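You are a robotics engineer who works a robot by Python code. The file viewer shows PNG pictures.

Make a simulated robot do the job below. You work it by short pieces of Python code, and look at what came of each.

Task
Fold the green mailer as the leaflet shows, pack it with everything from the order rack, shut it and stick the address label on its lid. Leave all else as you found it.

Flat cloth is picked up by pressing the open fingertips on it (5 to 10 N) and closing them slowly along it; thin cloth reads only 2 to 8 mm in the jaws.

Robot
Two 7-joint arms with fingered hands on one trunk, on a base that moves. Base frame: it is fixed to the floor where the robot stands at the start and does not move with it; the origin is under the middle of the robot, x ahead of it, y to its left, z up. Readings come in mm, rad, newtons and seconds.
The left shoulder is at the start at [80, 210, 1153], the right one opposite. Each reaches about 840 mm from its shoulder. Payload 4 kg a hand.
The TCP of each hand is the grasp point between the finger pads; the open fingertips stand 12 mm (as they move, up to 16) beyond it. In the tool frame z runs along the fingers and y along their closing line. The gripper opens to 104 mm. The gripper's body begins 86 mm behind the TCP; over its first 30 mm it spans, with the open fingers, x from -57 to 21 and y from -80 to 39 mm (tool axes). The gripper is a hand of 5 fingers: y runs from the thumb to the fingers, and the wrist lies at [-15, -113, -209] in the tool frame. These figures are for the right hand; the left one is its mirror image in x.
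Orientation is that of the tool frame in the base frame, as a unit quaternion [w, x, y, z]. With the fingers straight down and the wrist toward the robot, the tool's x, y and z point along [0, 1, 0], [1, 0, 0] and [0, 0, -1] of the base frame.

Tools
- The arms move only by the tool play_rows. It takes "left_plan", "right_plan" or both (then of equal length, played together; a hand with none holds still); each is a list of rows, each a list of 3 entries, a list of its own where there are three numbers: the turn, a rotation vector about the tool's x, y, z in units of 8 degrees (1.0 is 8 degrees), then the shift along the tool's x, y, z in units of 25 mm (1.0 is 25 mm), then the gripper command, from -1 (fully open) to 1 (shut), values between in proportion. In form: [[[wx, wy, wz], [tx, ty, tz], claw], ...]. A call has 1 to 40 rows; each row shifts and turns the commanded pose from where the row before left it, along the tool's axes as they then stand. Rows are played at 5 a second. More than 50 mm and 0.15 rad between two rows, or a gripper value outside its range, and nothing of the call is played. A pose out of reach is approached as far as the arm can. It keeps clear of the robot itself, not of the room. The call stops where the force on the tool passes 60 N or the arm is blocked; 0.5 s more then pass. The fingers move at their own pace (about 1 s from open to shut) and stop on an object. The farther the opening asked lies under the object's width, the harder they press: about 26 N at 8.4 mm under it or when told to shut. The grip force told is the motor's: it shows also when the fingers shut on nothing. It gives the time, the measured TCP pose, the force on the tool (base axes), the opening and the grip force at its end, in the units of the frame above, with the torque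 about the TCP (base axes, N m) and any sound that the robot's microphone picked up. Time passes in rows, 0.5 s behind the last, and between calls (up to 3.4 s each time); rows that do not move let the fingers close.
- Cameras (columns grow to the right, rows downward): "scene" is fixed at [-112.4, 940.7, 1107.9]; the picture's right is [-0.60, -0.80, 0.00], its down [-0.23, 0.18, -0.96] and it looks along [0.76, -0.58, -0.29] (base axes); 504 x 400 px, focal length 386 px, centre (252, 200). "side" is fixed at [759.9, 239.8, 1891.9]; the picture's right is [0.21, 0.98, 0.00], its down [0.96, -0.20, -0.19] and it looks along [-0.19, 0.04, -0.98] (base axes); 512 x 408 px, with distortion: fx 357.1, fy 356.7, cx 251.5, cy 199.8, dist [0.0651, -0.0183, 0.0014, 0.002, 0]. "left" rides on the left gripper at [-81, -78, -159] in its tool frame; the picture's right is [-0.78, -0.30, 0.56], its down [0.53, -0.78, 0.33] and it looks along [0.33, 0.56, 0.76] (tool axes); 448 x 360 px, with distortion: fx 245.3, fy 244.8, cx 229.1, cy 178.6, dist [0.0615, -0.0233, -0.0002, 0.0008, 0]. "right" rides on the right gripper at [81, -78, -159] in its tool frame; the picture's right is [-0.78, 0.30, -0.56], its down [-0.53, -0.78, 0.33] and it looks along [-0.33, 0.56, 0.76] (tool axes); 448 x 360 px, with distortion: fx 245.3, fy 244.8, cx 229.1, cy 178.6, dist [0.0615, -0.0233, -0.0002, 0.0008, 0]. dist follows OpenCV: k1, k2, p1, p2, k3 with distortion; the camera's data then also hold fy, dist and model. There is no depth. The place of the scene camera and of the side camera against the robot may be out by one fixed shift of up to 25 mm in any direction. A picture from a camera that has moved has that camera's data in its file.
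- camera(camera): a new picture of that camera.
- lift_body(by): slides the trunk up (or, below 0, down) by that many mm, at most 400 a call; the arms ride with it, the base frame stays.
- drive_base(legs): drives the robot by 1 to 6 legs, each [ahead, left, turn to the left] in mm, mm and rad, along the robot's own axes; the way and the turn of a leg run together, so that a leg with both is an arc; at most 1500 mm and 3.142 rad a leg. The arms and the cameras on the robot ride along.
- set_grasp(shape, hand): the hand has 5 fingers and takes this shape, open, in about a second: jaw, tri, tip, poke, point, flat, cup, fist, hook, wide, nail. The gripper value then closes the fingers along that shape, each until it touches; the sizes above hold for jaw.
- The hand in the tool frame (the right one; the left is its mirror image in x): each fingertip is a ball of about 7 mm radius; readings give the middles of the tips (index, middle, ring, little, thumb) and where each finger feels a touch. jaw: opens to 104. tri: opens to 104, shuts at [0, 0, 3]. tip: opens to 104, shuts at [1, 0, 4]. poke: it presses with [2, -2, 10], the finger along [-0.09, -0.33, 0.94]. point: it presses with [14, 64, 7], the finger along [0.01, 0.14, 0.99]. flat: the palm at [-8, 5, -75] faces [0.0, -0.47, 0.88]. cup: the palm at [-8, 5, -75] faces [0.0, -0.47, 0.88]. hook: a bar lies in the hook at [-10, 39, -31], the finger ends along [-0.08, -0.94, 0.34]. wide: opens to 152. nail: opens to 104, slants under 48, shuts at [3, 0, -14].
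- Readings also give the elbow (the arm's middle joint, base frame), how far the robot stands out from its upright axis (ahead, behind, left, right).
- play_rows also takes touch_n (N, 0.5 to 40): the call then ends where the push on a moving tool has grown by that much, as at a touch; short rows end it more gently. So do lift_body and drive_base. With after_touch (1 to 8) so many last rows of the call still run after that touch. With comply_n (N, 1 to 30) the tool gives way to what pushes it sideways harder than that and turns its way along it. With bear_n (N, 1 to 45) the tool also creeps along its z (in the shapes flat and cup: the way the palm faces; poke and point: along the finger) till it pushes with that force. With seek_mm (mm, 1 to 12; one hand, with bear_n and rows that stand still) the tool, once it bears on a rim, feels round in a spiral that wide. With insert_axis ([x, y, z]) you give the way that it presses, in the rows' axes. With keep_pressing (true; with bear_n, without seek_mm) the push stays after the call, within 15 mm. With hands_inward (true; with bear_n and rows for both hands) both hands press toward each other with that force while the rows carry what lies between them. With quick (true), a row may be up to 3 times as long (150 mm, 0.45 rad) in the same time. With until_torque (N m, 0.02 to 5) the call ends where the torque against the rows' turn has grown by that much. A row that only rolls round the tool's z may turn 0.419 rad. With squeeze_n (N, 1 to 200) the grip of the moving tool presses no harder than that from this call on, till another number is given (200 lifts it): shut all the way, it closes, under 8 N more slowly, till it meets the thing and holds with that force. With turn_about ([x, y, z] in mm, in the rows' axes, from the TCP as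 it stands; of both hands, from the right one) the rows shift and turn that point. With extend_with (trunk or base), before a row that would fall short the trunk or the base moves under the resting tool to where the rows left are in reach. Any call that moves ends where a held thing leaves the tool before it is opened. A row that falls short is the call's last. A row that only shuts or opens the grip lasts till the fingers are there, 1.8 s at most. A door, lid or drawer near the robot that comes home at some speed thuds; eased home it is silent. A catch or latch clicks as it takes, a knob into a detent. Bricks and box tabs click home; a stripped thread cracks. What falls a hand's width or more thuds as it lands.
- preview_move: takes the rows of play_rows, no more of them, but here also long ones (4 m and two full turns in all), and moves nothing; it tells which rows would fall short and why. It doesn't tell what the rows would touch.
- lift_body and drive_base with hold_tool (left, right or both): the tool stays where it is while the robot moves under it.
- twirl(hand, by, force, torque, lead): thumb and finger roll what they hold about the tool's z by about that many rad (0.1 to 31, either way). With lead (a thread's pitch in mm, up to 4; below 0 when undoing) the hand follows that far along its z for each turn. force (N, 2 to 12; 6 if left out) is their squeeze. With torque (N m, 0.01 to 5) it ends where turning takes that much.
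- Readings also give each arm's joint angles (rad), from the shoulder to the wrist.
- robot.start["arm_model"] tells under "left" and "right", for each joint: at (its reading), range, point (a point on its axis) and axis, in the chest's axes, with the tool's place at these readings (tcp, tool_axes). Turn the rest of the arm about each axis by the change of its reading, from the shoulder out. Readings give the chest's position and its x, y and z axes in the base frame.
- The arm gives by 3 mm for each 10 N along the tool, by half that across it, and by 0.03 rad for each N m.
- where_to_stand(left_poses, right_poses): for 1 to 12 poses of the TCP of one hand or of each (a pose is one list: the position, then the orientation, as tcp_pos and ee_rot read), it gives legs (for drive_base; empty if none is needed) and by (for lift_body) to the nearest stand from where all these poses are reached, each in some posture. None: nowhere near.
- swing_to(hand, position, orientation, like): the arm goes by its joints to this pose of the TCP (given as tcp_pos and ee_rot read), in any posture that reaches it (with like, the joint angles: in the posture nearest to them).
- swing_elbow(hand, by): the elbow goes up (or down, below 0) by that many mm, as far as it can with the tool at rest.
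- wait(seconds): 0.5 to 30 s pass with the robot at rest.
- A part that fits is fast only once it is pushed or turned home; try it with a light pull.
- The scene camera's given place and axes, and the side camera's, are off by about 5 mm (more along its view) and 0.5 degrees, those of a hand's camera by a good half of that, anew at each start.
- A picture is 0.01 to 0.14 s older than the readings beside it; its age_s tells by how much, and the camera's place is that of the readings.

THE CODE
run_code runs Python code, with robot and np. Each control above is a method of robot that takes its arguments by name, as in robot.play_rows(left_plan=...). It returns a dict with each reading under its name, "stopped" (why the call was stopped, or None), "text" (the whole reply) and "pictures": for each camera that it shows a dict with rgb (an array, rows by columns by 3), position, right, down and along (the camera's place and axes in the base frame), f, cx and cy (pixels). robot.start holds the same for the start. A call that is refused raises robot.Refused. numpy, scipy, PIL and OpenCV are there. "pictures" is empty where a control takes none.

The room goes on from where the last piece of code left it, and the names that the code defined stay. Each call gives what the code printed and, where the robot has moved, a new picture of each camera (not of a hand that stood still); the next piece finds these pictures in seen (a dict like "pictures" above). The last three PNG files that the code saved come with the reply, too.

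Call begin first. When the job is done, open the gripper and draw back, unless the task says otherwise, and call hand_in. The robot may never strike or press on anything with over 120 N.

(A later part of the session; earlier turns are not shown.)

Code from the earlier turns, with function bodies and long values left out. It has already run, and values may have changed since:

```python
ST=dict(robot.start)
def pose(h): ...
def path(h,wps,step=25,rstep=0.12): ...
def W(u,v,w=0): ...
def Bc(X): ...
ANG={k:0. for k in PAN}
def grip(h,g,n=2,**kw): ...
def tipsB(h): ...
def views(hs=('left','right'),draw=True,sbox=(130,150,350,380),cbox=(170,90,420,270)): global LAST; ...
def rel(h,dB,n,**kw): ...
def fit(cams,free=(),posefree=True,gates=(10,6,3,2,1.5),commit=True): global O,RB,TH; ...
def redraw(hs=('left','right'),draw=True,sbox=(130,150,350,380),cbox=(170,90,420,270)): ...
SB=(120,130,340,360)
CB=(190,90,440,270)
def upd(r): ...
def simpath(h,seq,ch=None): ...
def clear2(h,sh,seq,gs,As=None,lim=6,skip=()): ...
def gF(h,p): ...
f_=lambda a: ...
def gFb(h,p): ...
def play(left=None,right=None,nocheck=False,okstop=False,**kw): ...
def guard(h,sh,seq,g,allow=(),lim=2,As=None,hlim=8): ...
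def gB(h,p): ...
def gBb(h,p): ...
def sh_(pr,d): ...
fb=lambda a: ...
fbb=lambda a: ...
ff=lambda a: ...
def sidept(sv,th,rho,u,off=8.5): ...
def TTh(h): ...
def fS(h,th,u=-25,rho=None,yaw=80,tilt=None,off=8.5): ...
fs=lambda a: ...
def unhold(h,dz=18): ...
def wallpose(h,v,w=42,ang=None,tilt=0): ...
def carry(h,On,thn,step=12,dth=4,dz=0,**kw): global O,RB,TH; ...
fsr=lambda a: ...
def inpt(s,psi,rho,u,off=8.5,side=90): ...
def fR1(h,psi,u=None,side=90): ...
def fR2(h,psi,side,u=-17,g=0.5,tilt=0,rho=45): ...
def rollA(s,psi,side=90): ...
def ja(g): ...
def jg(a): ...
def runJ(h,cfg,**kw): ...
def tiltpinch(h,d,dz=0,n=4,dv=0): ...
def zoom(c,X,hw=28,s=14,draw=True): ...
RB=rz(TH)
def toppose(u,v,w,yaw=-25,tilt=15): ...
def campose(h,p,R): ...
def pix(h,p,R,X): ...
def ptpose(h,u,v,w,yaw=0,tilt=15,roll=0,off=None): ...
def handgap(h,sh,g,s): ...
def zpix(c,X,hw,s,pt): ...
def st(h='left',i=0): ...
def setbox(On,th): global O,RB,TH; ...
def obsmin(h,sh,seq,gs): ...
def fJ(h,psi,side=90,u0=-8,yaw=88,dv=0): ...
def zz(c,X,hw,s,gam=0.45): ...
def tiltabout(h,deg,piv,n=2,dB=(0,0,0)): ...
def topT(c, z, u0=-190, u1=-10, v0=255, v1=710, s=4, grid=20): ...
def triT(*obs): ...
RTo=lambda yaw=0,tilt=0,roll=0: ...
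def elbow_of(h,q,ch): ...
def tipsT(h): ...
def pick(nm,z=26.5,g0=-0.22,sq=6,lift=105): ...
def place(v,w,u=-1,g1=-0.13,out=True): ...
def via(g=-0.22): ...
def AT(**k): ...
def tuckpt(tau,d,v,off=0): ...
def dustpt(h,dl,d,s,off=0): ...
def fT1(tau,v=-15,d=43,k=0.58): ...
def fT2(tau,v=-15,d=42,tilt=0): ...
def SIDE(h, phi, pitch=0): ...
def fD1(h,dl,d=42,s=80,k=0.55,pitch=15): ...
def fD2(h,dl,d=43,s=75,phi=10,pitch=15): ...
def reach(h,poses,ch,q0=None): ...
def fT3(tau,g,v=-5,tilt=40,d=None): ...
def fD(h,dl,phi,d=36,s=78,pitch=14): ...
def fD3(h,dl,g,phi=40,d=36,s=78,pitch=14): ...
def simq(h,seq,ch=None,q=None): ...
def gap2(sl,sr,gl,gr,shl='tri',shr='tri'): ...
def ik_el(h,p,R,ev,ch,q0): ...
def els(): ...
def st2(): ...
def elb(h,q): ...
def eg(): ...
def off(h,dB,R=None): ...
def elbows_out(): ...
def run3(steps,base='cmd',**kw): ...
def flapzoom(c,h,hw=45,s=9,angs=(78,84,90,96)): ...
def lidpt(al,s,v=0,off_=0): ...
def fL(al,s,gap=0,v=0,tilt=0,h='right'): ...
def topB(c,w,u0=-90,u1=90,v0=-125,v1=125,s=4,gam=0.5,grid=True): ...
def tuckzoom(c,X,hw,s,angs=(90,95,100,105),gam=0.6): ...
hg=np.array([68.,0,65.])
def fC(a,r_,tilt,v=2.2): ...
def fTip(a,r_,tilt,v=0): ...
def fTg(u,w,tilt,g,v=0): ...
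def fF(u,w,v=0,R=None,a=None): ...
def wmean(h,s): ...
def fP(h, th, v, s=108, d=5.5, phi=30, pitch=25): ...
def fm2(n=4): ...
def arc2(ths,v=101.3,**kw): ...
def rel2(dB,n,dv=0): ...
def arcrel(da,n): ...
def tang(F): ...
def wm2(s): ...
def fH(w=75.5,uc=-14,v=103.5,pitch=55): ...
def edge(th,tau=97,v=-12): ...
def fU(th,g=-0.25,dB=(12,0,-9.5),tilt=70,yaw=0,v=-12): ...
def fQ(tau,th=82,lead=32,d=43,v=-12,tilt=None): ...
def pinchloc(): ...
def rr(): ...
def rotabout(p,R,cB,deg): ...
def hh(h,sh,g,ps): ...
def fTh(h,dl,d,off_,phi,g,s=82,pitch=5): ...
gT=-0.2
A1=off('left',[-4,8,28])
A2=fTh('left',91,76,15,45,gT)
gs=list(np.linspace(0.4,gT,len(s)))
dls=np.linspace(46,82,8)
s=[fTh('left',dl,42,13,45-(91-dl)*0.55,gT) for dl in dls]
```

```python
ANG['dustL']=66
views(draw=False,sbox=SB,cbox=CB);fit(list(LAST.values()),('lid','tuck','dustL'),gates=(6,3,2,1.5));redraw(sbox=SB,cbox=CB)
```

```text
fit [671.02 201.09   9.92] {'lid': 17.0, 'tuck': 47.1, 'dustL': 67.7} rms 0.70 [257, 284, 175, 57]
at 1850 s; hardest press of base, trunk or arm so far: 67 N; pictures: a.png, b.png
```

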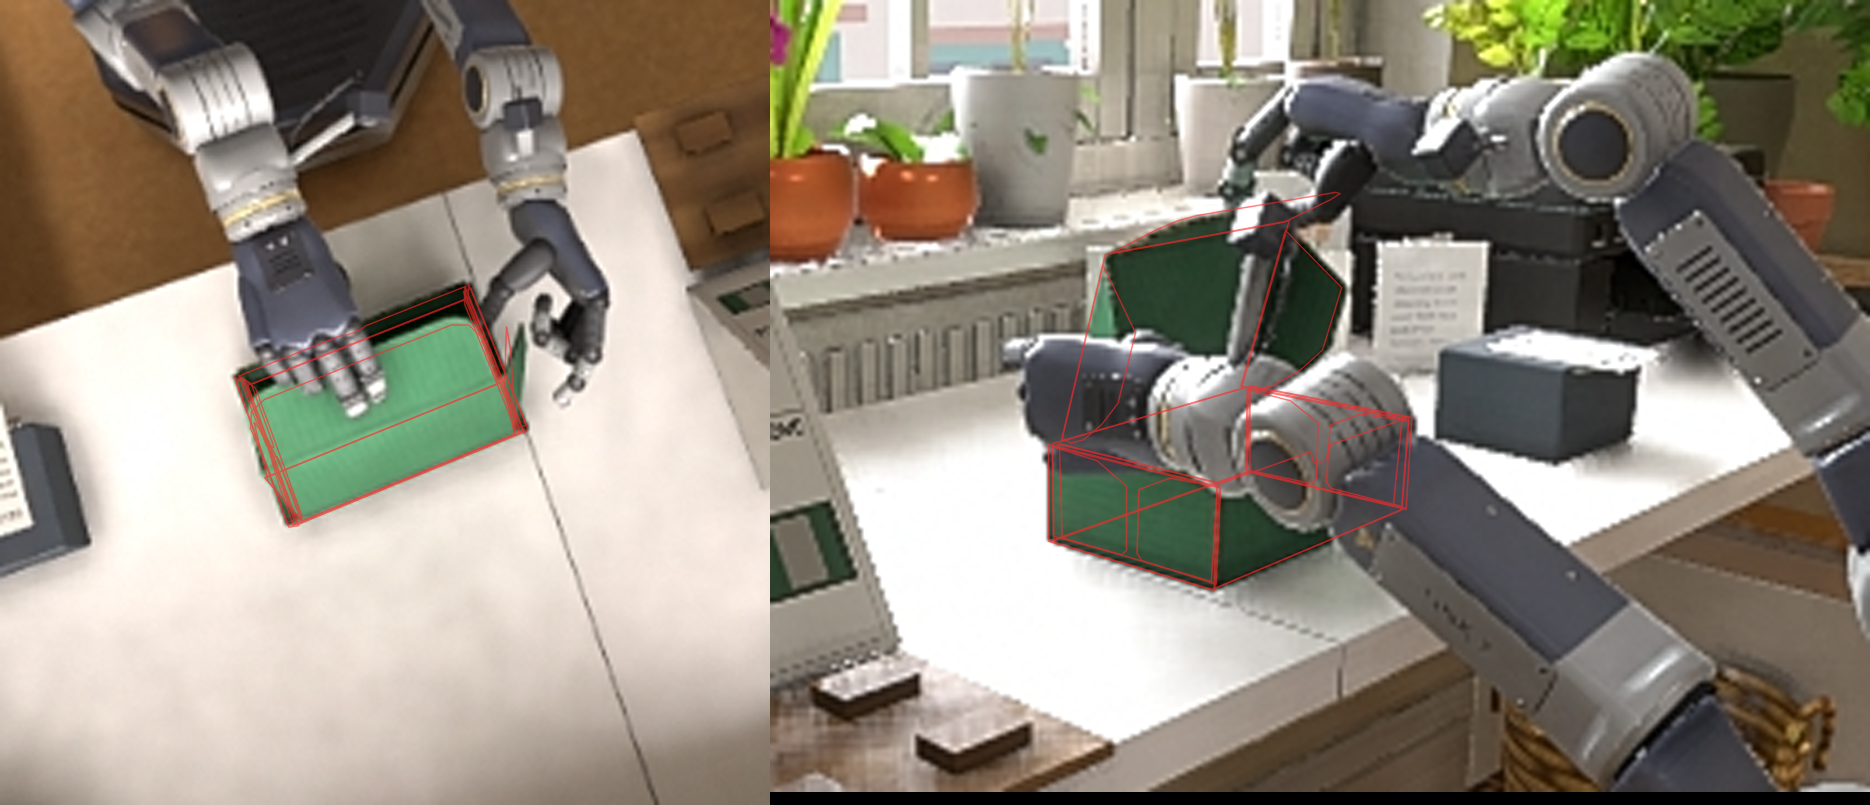

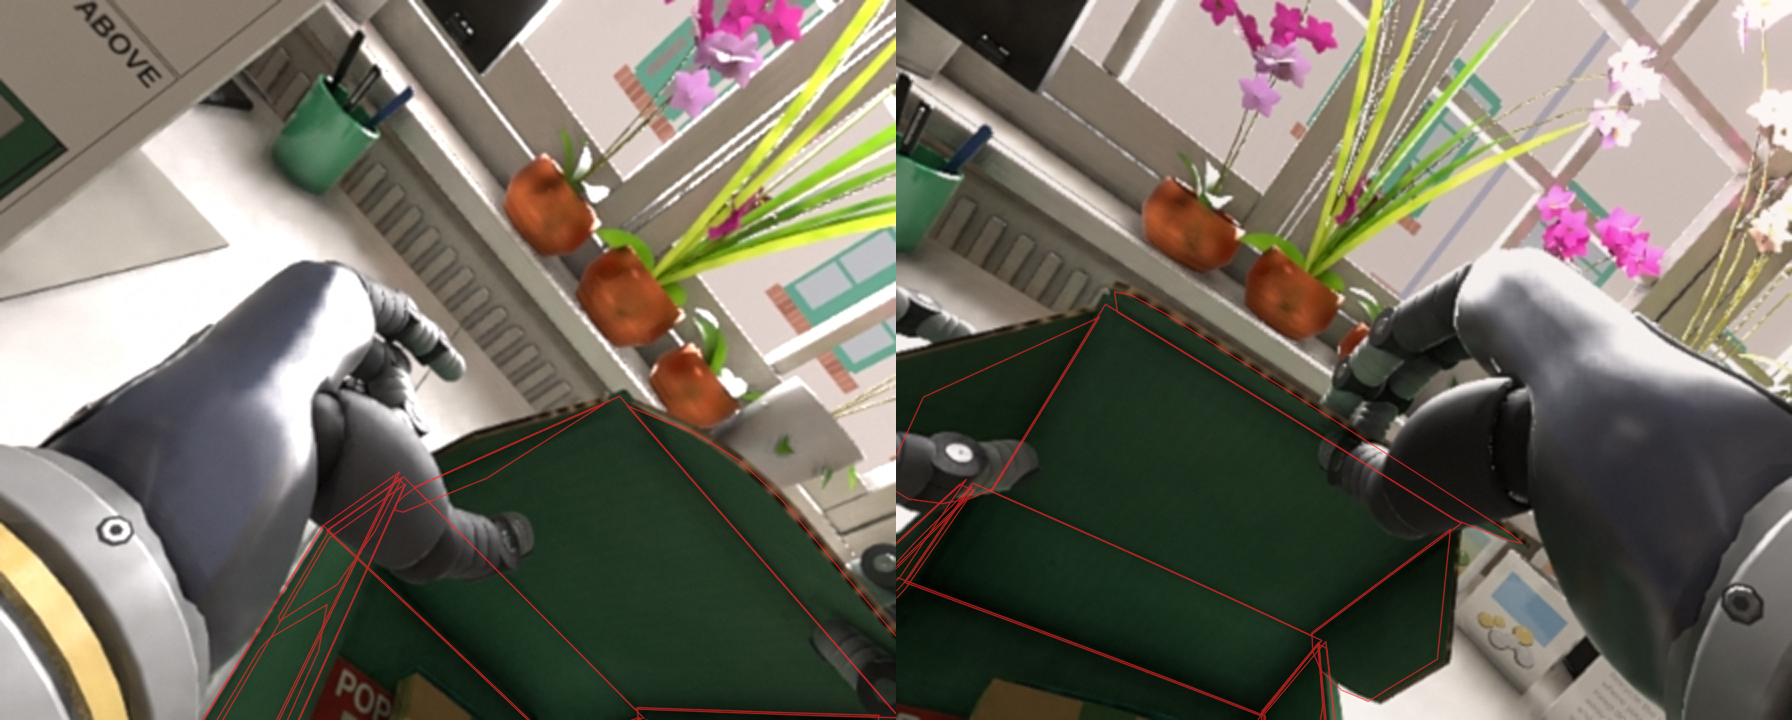

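```python
ANG['dustL']=50
s=path('left',[fTh('left',82,70,13,40,gT)],step=10);guard('left','tip',s,gT,lim=1);play(left=s,quiet=True)
print(hg)
P1=pose('right');P1=(P1[0]+RB@[0,0,0.0],P1[1])
seq=[rotabout(*P1,hg,a) for a in np.linspace(2,14,7)]
guard('right','tri',seq,1,allow=('tuck',),As=[AT(lid=ANG['lid']-a) for a in np.linspace(2,14,7)])
play(right=seq,quiet=True);upd(robot.wait(seconds=1));rr()
ANG['lid']-=14
views(draw=False,sbox=SB,cbox=CB);fit(list(LAST.values()),('lid','tuck','dustL'),gates=(6,3,2,1.5));redraw(sbox=SB,cbox=CB)
```

```text
clear left {}
  hands (70.4, 'cam', 'cam', 0)
[68.  0. 65.]
clear right {('tip0', 'tuck'): (-4.5, 0), ('tip1', 'tuck'): (-4.3, 0), ('thumb', 'tuck'): (1.0, 6), ('thumbtip', 'tuck'): (0.2, 6)}
  hands (73.2, 'cam', 'cam', 0)
1853.6 w 6.7 ff 19.3 F [-0.35 -0.1   3.22] T [-0.01 -0.12 -0.03] FL [-0.01 -0.34  0.23] [[8.1, 3.7, 3.4], [-5.4, 4.9, 8.1], None, None, [0.6, -1.8, 0.6]]
fit [675.36 203.86   9.98] {'lid': 8.1, 'tuck': 37.0, 'dustL': 56.2} rms 0.67 [243, 273, 146, 128]
at 1854 s; hardest press of base, trunk or arm so far: 67 N; pictures: scene, right, left, side, a.png, b.png
```

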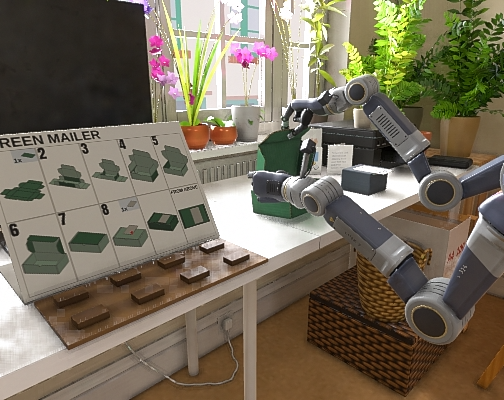

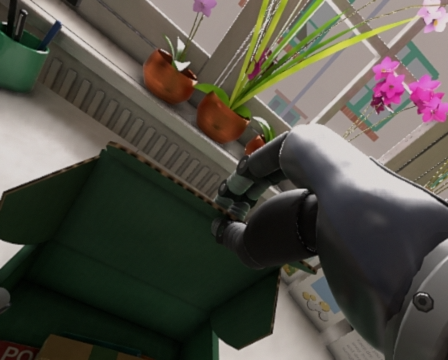

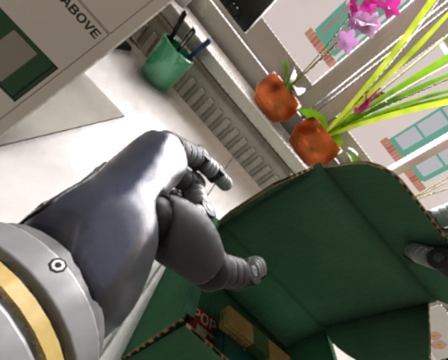

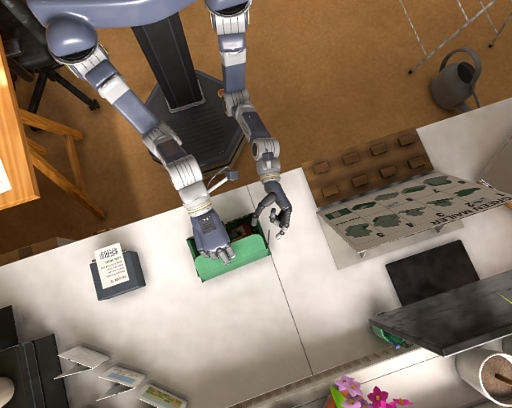

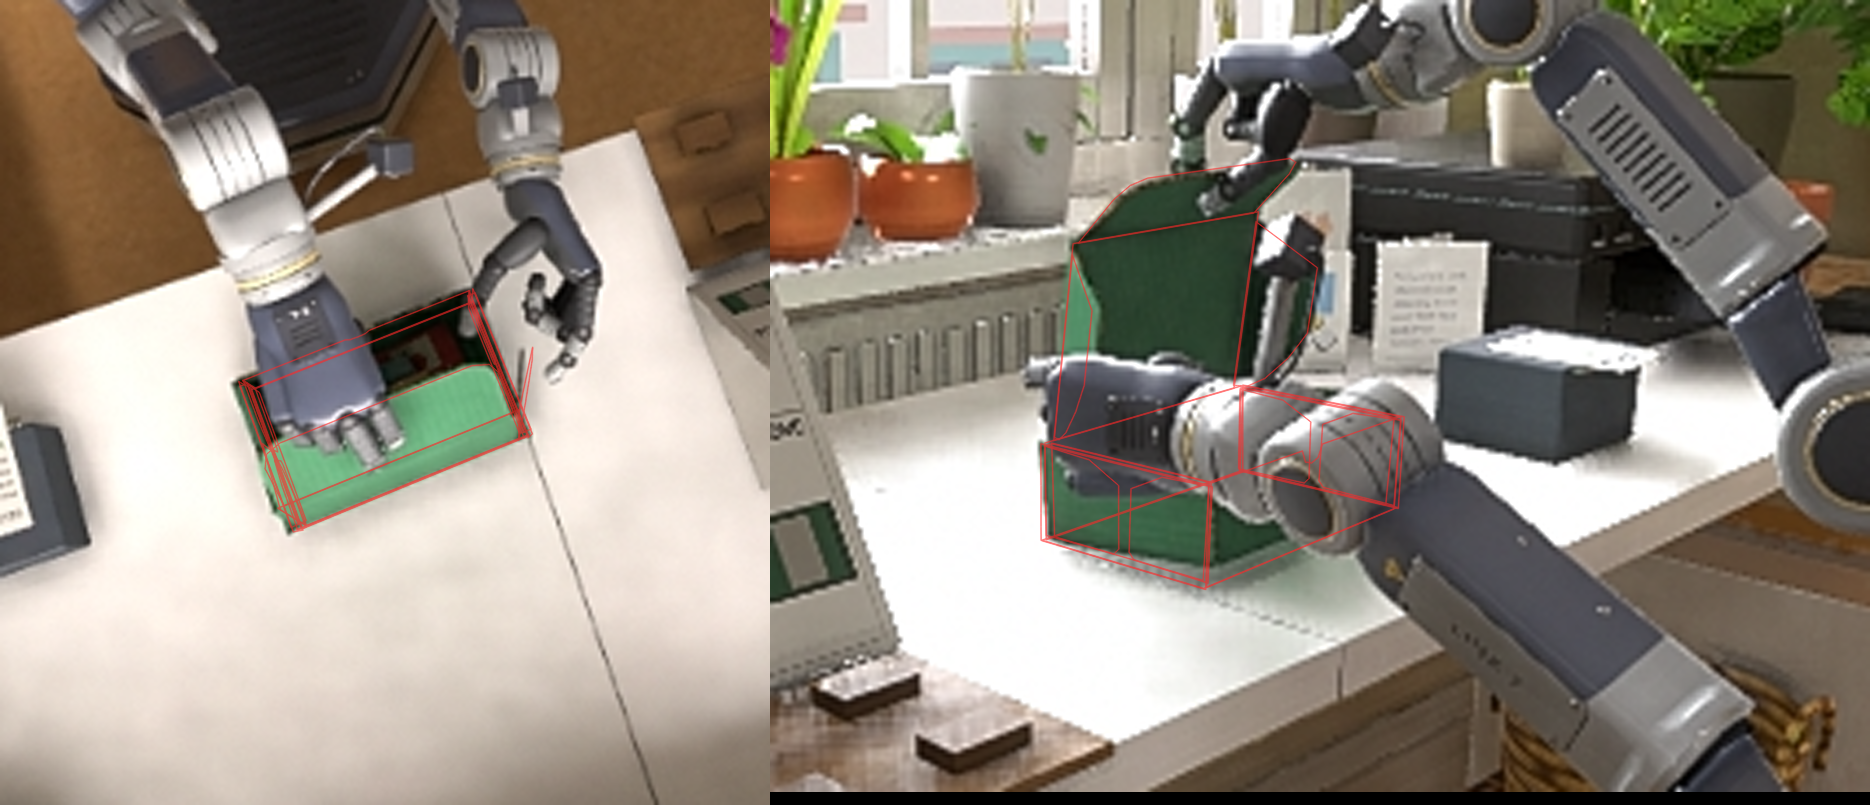

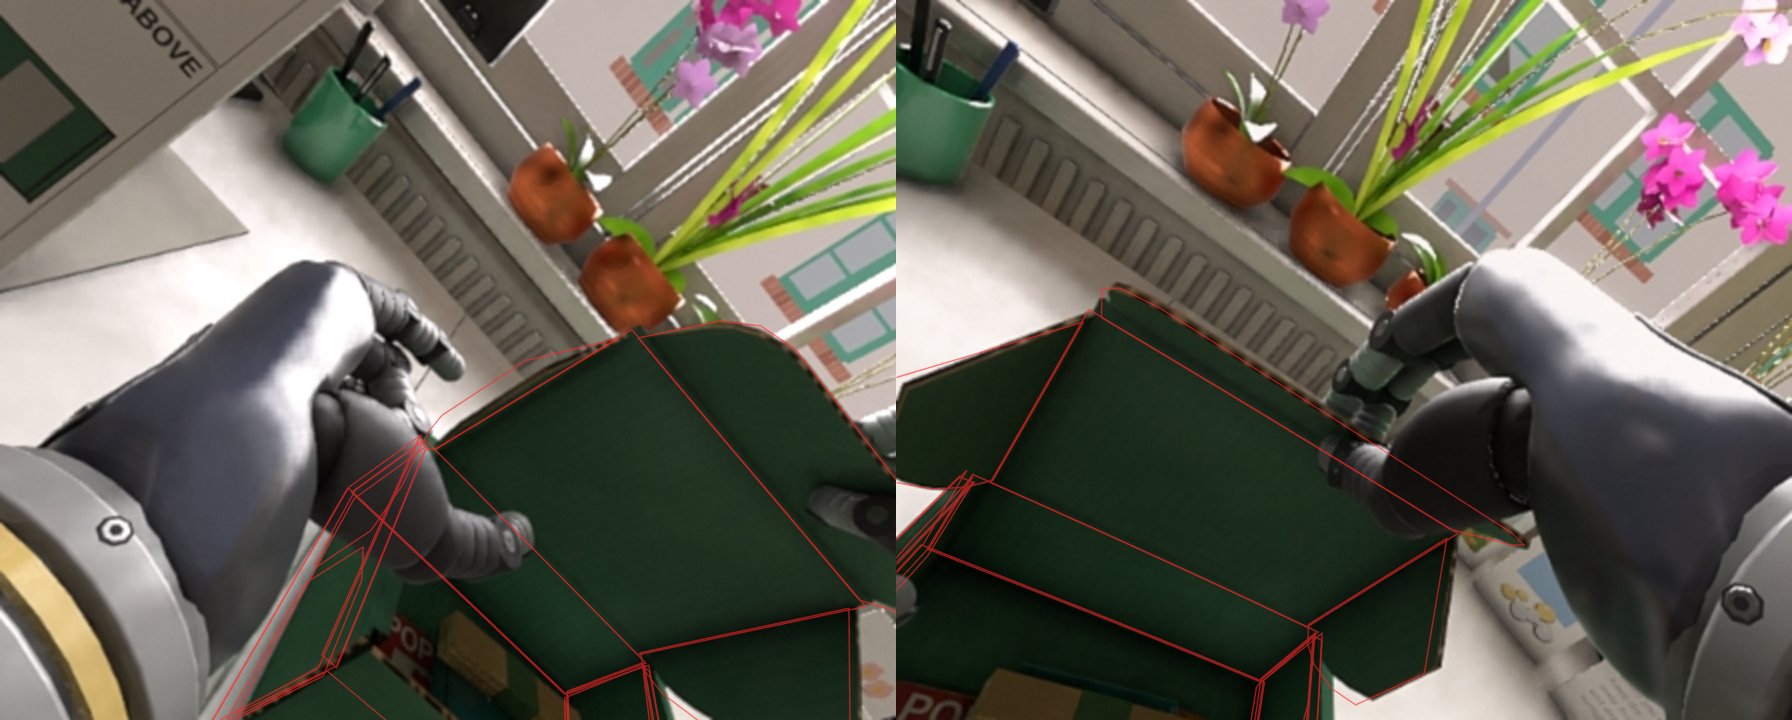

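```python
seq=[rotabout(*P1,hg,a) for a in np.linspace(12,0,7)]
play(right=seq,quiet=True,base='cmd');upd(robot.wait(seconds=1));rr()
setbox((671,201,734.4),10);ANG.update(lid=16,tuck=45,dustL=62)
views(draw=False,sbox=SB,cbox=CB);fit(list(LAST.values()),('lid','tuck','dustL'),gates=(6,3,2,1.5));redraw(sbox=SB,cbox=CB)
```

```text
1856.2 w 6.7 ff 19.8 F [-0.82  0.45  4.88] T [-0.03 -0.16 -0.05] FL [-0.41 -0.38 -0.1 ] [[8.5, 2.8, 3.8], [-4.1, 4.3, 8.3], None, None, [1.1, -2.5, 0.4]]
fit [672.04 199.39   9.68] {'lid': 17.9, 'tuck': 43.2, 'dustL': 59.4} rms 0.64 [273, 295, 185, 66]
at 1856 s; hardest press of base, trunk or arm so far: 67 N; pictures: scene, right, side, a.png, b.png
```

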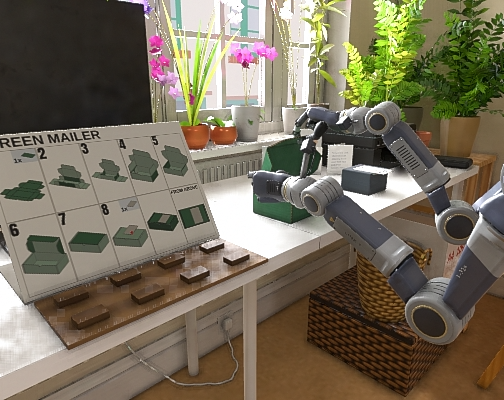

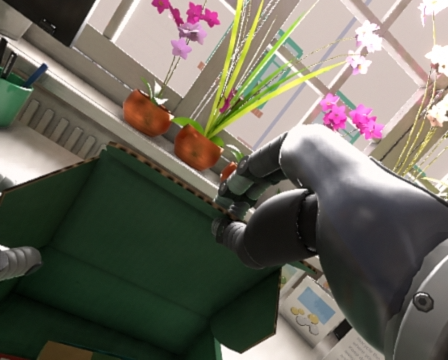

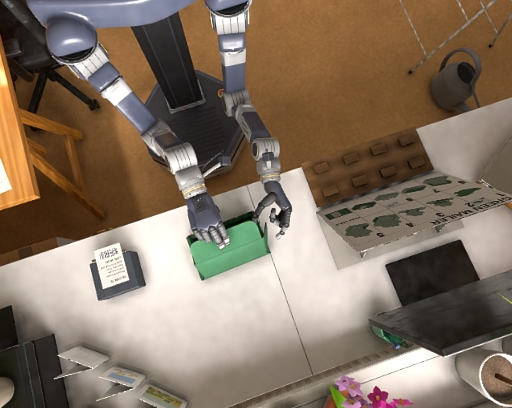

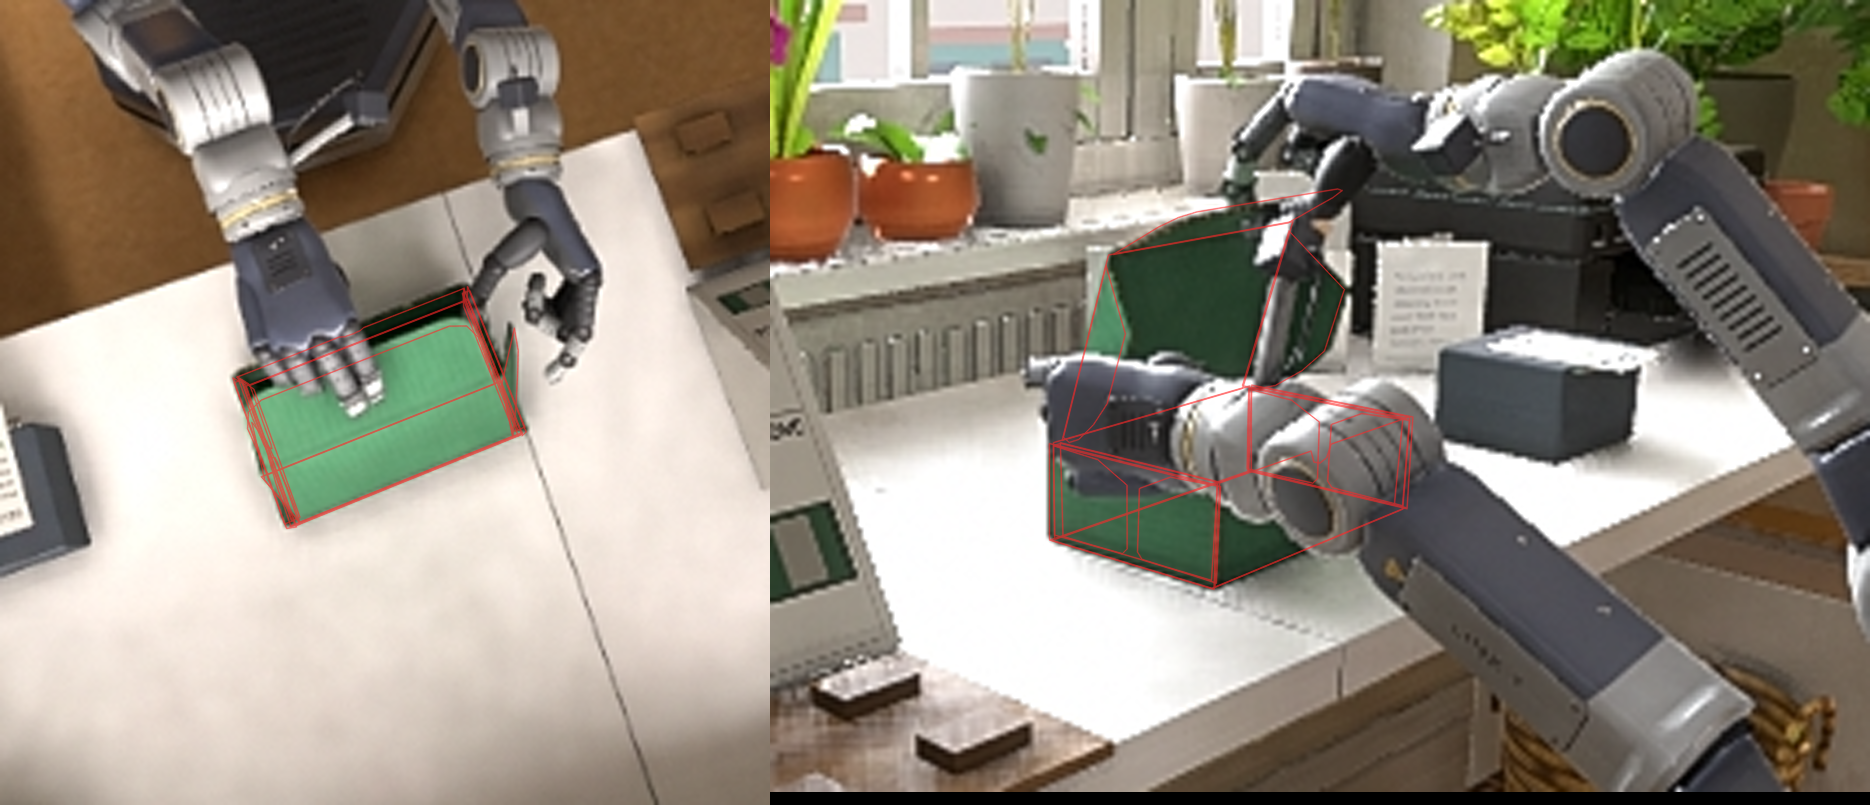

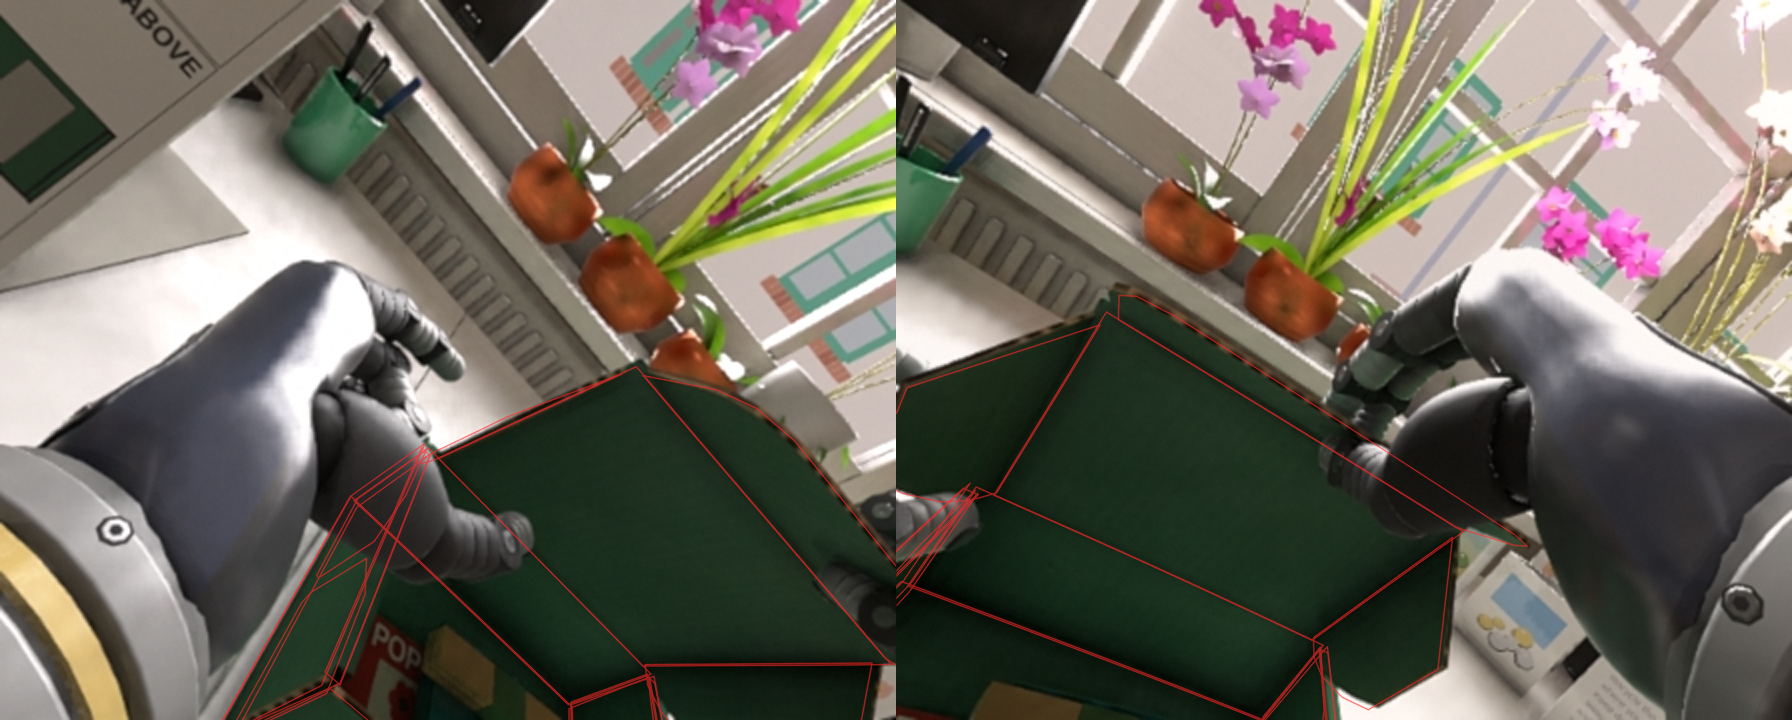

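```python
ANG['dustL']=61
def fH2(w=79,uc=-42,v=101.5,pitch=56,phi=0):
    R=SIDE('left',phi,pitch);return (W(uc,v,w)-R@[0,0,3.4],R)
gL=0.7
for phi in (0,10):
    ps=fH2(phi=phi);print(phi,hh('left','tip',gL,ps),clear2('left','tip',[ps],[gL],lim=15))
A=off('left',[-32,8,0]);B=fH2(w=100,uc=-46)
s1=path('left',[A],step=10);s=path('left',[A,B,fH2(w=85)],step=10,rstep=0.09)
gs=list(np.interp(np.arange(len(s)),[0,len(s1),len(s)-4],[gT,0.2,gL]))
guard('left','tip',s,gs,lim=3);print(simpath('left',s)[:3])
play(left=s,gl=gs,quiet=True);grip('left',gL,3);st2()
```

```text
0 (27.6, 'cam', 'cam') {('thumbtip', 'front'): (8.4, 0), ('tip0', 'earFL'): (9.8, 0), ('thumbtip', 'earFL'): (9.1, 0), ('tip0', 'sideL'): (6.8, 0), ('thumbtip', 'sideL'): (7.4, 0), ('f0', 'rollL'): (14.7, 0), ('tip0', 'rollL'): (5.1, 0), ('thumbtip', 'rollL'): (5.9, 0), ('tip0', 'inL'): (6.1, 0), ('thumbtip', 'inL'): (6.9, 0), ('palm', 'dustL'): (7.7, 0), ('f0', 'dustL'): (1.5, 0), ('f1', 'dustL'): (8.0, 0)}
10 (16.1, 'cam', 'cam') {('thumbtip', 'front'): (8.5, 0), ('tip0', 'earFL'): (9.7, 0), ('thumbtip', 'earFL'): (9.3, 0), ('tip0', 'sideL'): (6.2, 0), ('thumbtip', 'sideL'): (8.3, 0), ('tip0', 'rollL'): (5.1, 0), ('thumbtip', 'rollL'): (6.0, 0), ('tip0', 'inL'): (6.2, 0), ('thumbtip', 'inL'): (6.9, 0), ('palm', 'dustL'): (14.3, 0), ('f0', 'dustL'): (6.1, 0)}
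clear left {('f0', 'dustL'): (-0.1, 16), ('f1', 'dustL'): (6.0, 16)}
BAD {('f0', 'dustL'): (-0.1, 16)}
Traceback (most recent call last):
  File "code291", line 10, in <module>
    guard('left','tip',s,gs,lim=3);print(simpath('left',s)[:3])
    ~~~~~^^^^^^^^^^^^^^^^^^^^^^^^^
  File "code96", line 3, in guard
    _guard0(h,sh,seq,g,allow,lim,As)
    ~~~~~~~^^^^^^^^^^^^^^^^^^^^^^^^^
  File "code83", line 5, in guard
    if bad: print('BAD',bad);raise Halt()
                             ^^^^^^^^^^^^
Halt
at 1856 s; hardest press of base, trunk or arm so far: 67 N; pictures: none, as the robot has not moved
```

```python
gL=0.85
kw=dict(phi=8,pitch=52,uc=-46)
A=off('left',[-32,8,0]);B=fH2(w=100,**{**kw,'uc':-52})
s1=path('left',[A],step=10);s=path('left',[A,B,fH2(w=85,**kw)],step=10,rstep=0.09)
gs=list(np.interp(np.arange(len(s)),[0,len(s1),len(s)-4],[gT,0.2,gL]))
guard('left','tip',s,gs,lim=3);print(simpath('left',s)[:3])
play(left=s,gl=gs,quiet=True);grip('left',gL,3);st2()
play(left=path('left',[fH2(w=79.5,**kw)],step=3),quiet=True)
for k in range(8):
    F=wmean('left',0.5);t=tipsB('left')[[0,4]].round(1);print(k,F,t.tolist(),ST.get('left_touch'))
    if F[2]>3.5: break
    rel('left',[0,0,-1.5],1)
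```

```text
clear left {}
  hands (20.6, 'cam', 'cam', 14)
(np.float64(-0.6159062375690317), np.float64(0.4831404505543353), np.float64(0.06561264801063009))
left [-46.5 105.4  86.3] [[-35.3, 104.0, 84.1], [-55.7, 140.6, 117.2], [-58.2, 101.6, 84.0]] F [-0.3 -0.9 -0.3] None
right [ -3.5  -4.1 204.6] [[3.8, 4.5, 208.2], [4.5, -13.7, 207.8], [-6.8, -4.2, 200.0]] F [-2.1 -0.3  4. ] [[8.2, 3.2, 4.0], [-7.4, 4.5, 7.0], None, None, [0.8, -1.3, 0.3]]
0 [ 0.03 -0.27  0.18] [[-35.0, 103.2, 81.7], [-58.0, 100.7, 81.8]] None
1 [-0.05 -0.28  0.04] [[-34.5, 102.1, 81.5], [-57.5, 99.6, 81.6]] None
2 [ 0.24 -0.   -0.08] [[-36.1, 101.8, 78.8], [-59.0, 99.4, 78.9]] None
3 [-0.37  0.34 -0.2 ] [[-34.2, 100.5, 77.2], [-57.1, 98.0, 77.3]] None
4 [-0.24 -0.41  0.54] [[-34.0, 101.9, 77.4], [-57.0, 99.4, 77.5]] [[3.8, 13.4, 8.5], None, None, None, None]
5 [ 0.09 -0.49  2.97] [[-34.2, 101.4, 76.7], [-57.2, 99.0, 76.6]] [[4.5, 14.4, 7.2], None, None, None, [7.1, -12.2, 6.6]]
6 [ 0.26 -2.23  5.11] [[-34.4, 101.4, 76.4], [-56.6, 99.1, 76.2]] [[3.9, 14.2, 7.2], None, None, None, None]
at 1868 s; hardest press of base, trunk or arm so far: 67 N; pictures: scene, left, side
```

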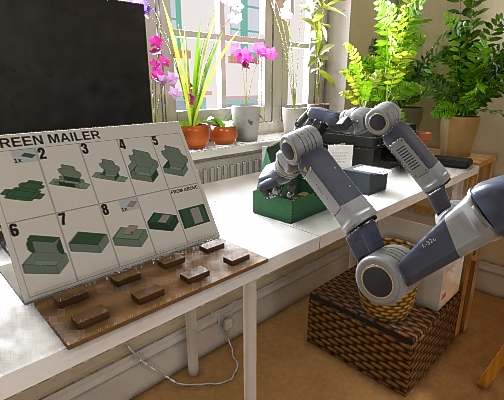

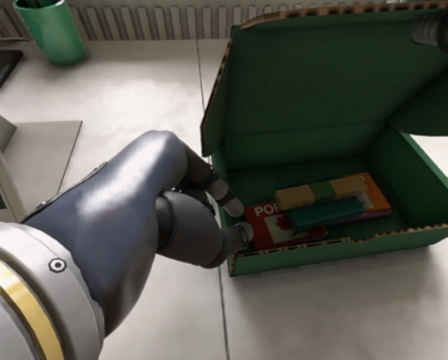

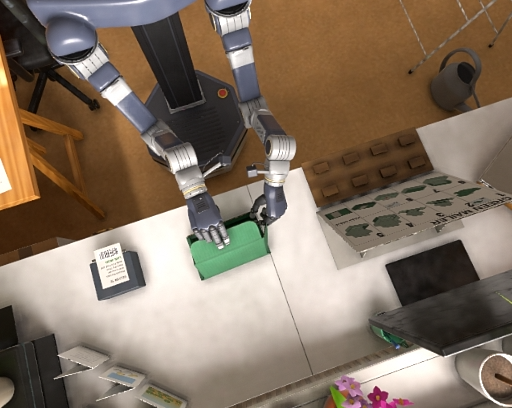

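```python
P1=pose('right');hgB=np.array([66.,0,66.])
aa=np.linspace(2,22,11)
seq=[rotabout(*P1,hgB,a) for a in aa]
guard('right','tri',seq,1,allow=('tuck',),As=[AT(lid=ANG['lid']-a) for a in aa]);print(simpath('right',seq)[:3])
play(right=seq[:6],quiet=True);upd(robot.wait(seconds=0.6));rr()
play(right=seq[6:],quiet=True,base='cmd');upd(robot.wait(seconds=1));rr()
ANG['lid']-=21
views(draw=False,sbox=SB,cbox=CB);fit(list(LAST.values()),('lid','tuck','dustL'),gates=(6,3,2,1.5));redraw(sbox=SB,cbox=CB)
```

```text
clear right {('tip0', 'tuck'): (-5.0, 8), ('tip1', 'tuck'): (-4.6, 7), ('thumb', 'tuck'): (2.8, 0), ('thumbtip', 'tuck'): (1.0, 0)}
  hands (17.2, 'cam', 'cam', 1)
(np.float64(-1.0286377621051488), np.float64(0.7682505746497321), np.float64(0.05175007283672601))
1870.7 w 7.0 ff 20.4 F [-0.59  2.67  3.92] T [-0.01 -0.15  0.01] FL [ 0.22 -2.5   5.03] [[7.3, 4.1, 4.1], [-8.3, 5.5, 6.9], None, None, [0.2, -1.0, 0.3]]
1873.0 w 6.9 ff 20.3 F [0.28 2.51 4.22] T [-0.05 -0.11  0.02] FL [ 0.57 -2.49  4.47] [[7.1, 3.9, 3.7], [-8.1, 5.1, 7.1], None, None, [-0.3, -0.6, 0.7]]
fit [672.77 199.2    8.73] {'lid': -3.4, 'tuck': 42.5, 'dustL': 61.5} rms 0.69 [263, 364, 199, 78]
at 1873 s; hardest press of base, trunk or arm so far: 67 N; pictures: scene, right, side, a.png, b.png
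```

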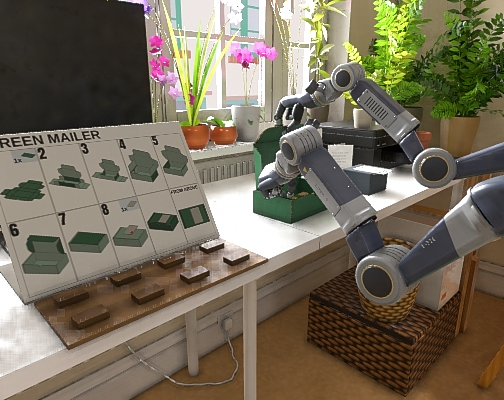

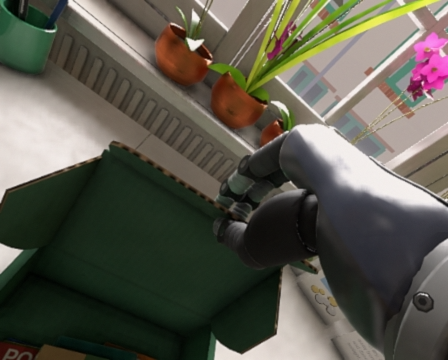

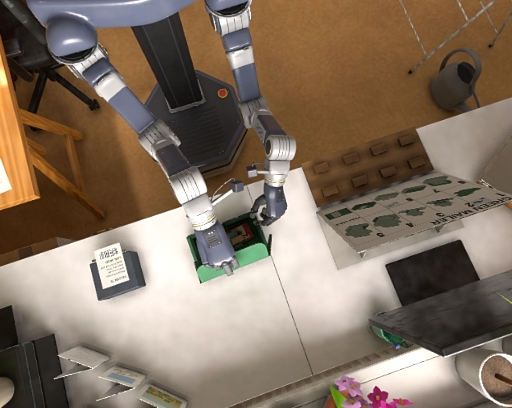

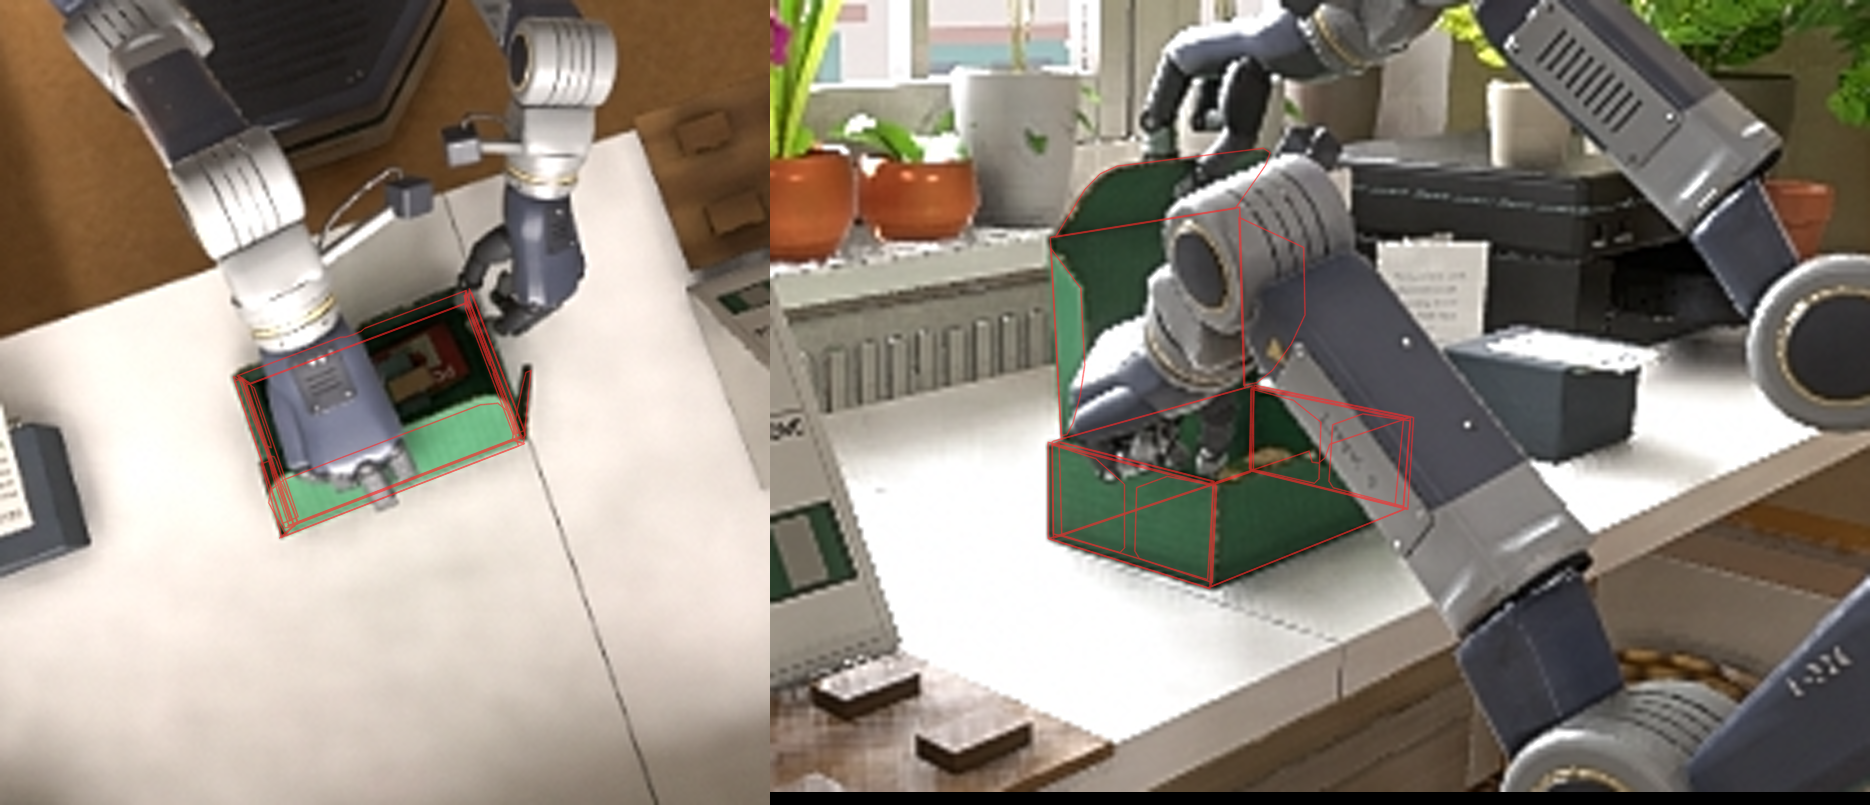

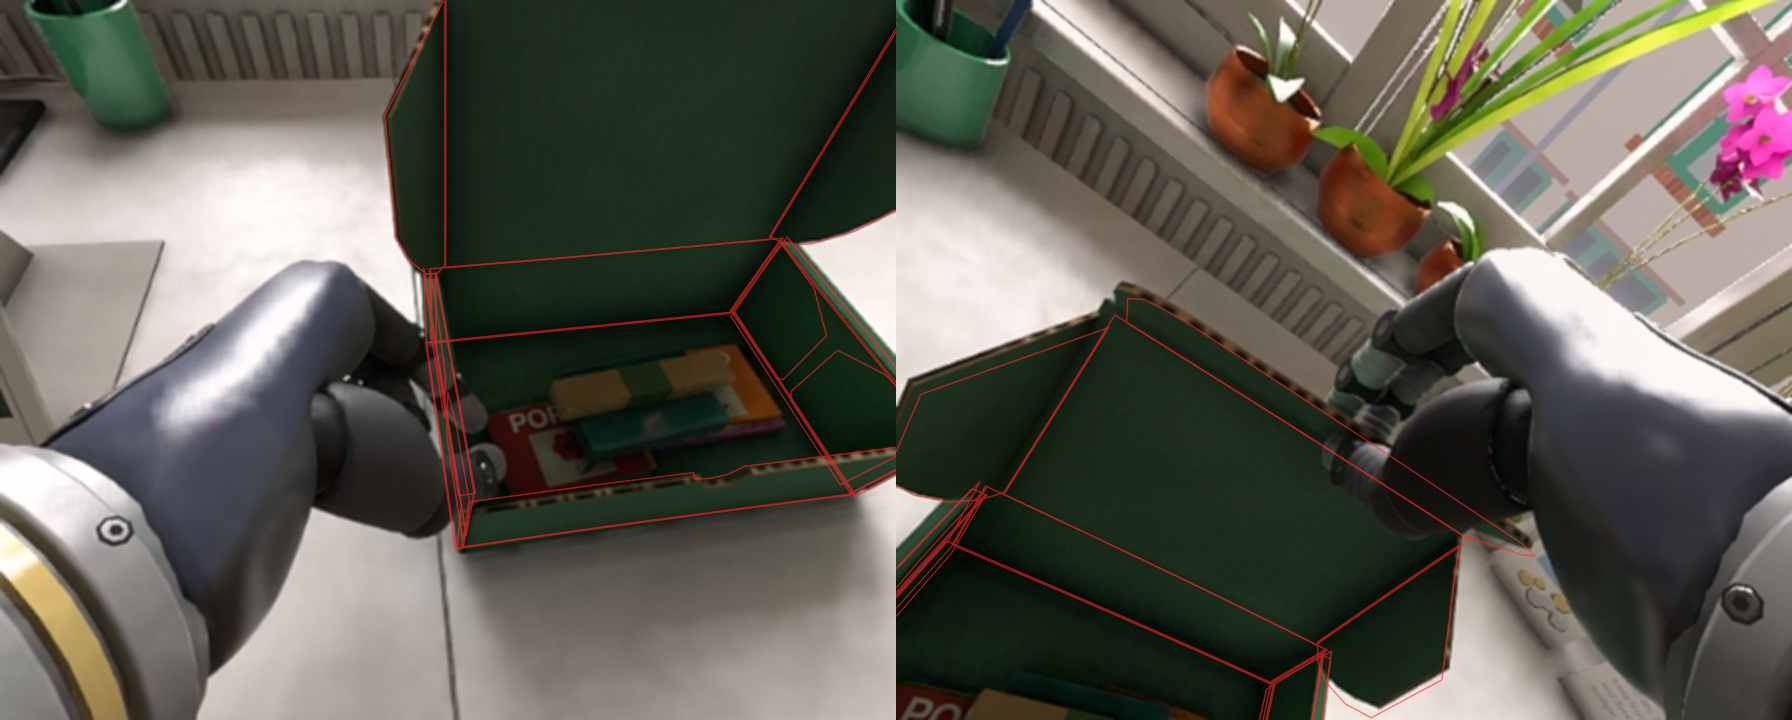

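```python
seq=[rotabout(*P1,hgB,a) for a in (24,26,28,29,29)]
play(right=seq,quiet=True,base='cmd');upd(robot.wait(seconds=0.6));rr()
seq=[rotabout(*P1,hgB,a) for a in np.linspace(27,9,10)]
play(right=seq,quiet=True,base='cmd');upd(robot.wait(seconds=0.6));rr()
ANG['lid']+=13
p,R=pose('right')
r=grip('right',0.3,4,squeeze_n=200);upd(robot.wait(seconds=0.6));rr()
views(draw=False,sbox=SB,cbox=CB);ANG['tuck']=55;fit(list(LAST.values()),('lid','tuck','dustL'),gates=(6,3,2,1.5));redraw(sbox=SB,cbox=CB)
```

```text
1875.1 w 6.9 ff 20.6 F [0.9  2.84 3.34] T [-0.03 -0.12  0.  ] FL [-0.56 -1.56  3.84] [[6.5, 4.7, 4.2], [-8.8, 4.3, 6.6], None, None, [0.4, -0.8, 0.5]]
1878.0 w 6.8 ff 19.8 F [-0.21  1.86  3.74] T [-0.03 -0.12  0.01] FL [-0.81 -1.76  3.14] [[8.3, 5.0, 4.2], [-9.0, 4.0, 7.7], None, None, [-0.4, -0.9, -0.1]]
1881.5 w 36.6 ff 0.2 F [ 0.45  0.03 -0.18] T [-0.02 -0.02  0.02] FL [-0.51 -1.63  3.65] None
fit [671.86 200.58   8.04] {'lid': 8.5, 'tuck': 57.6, 'dustL': 61.1} rms 0.69 [251, 351, 155, 50]
at 1881 s; hardest press of base, trunk or arm so far: 67 N; pictures: scene, right, left, side, a.png, b.png
```

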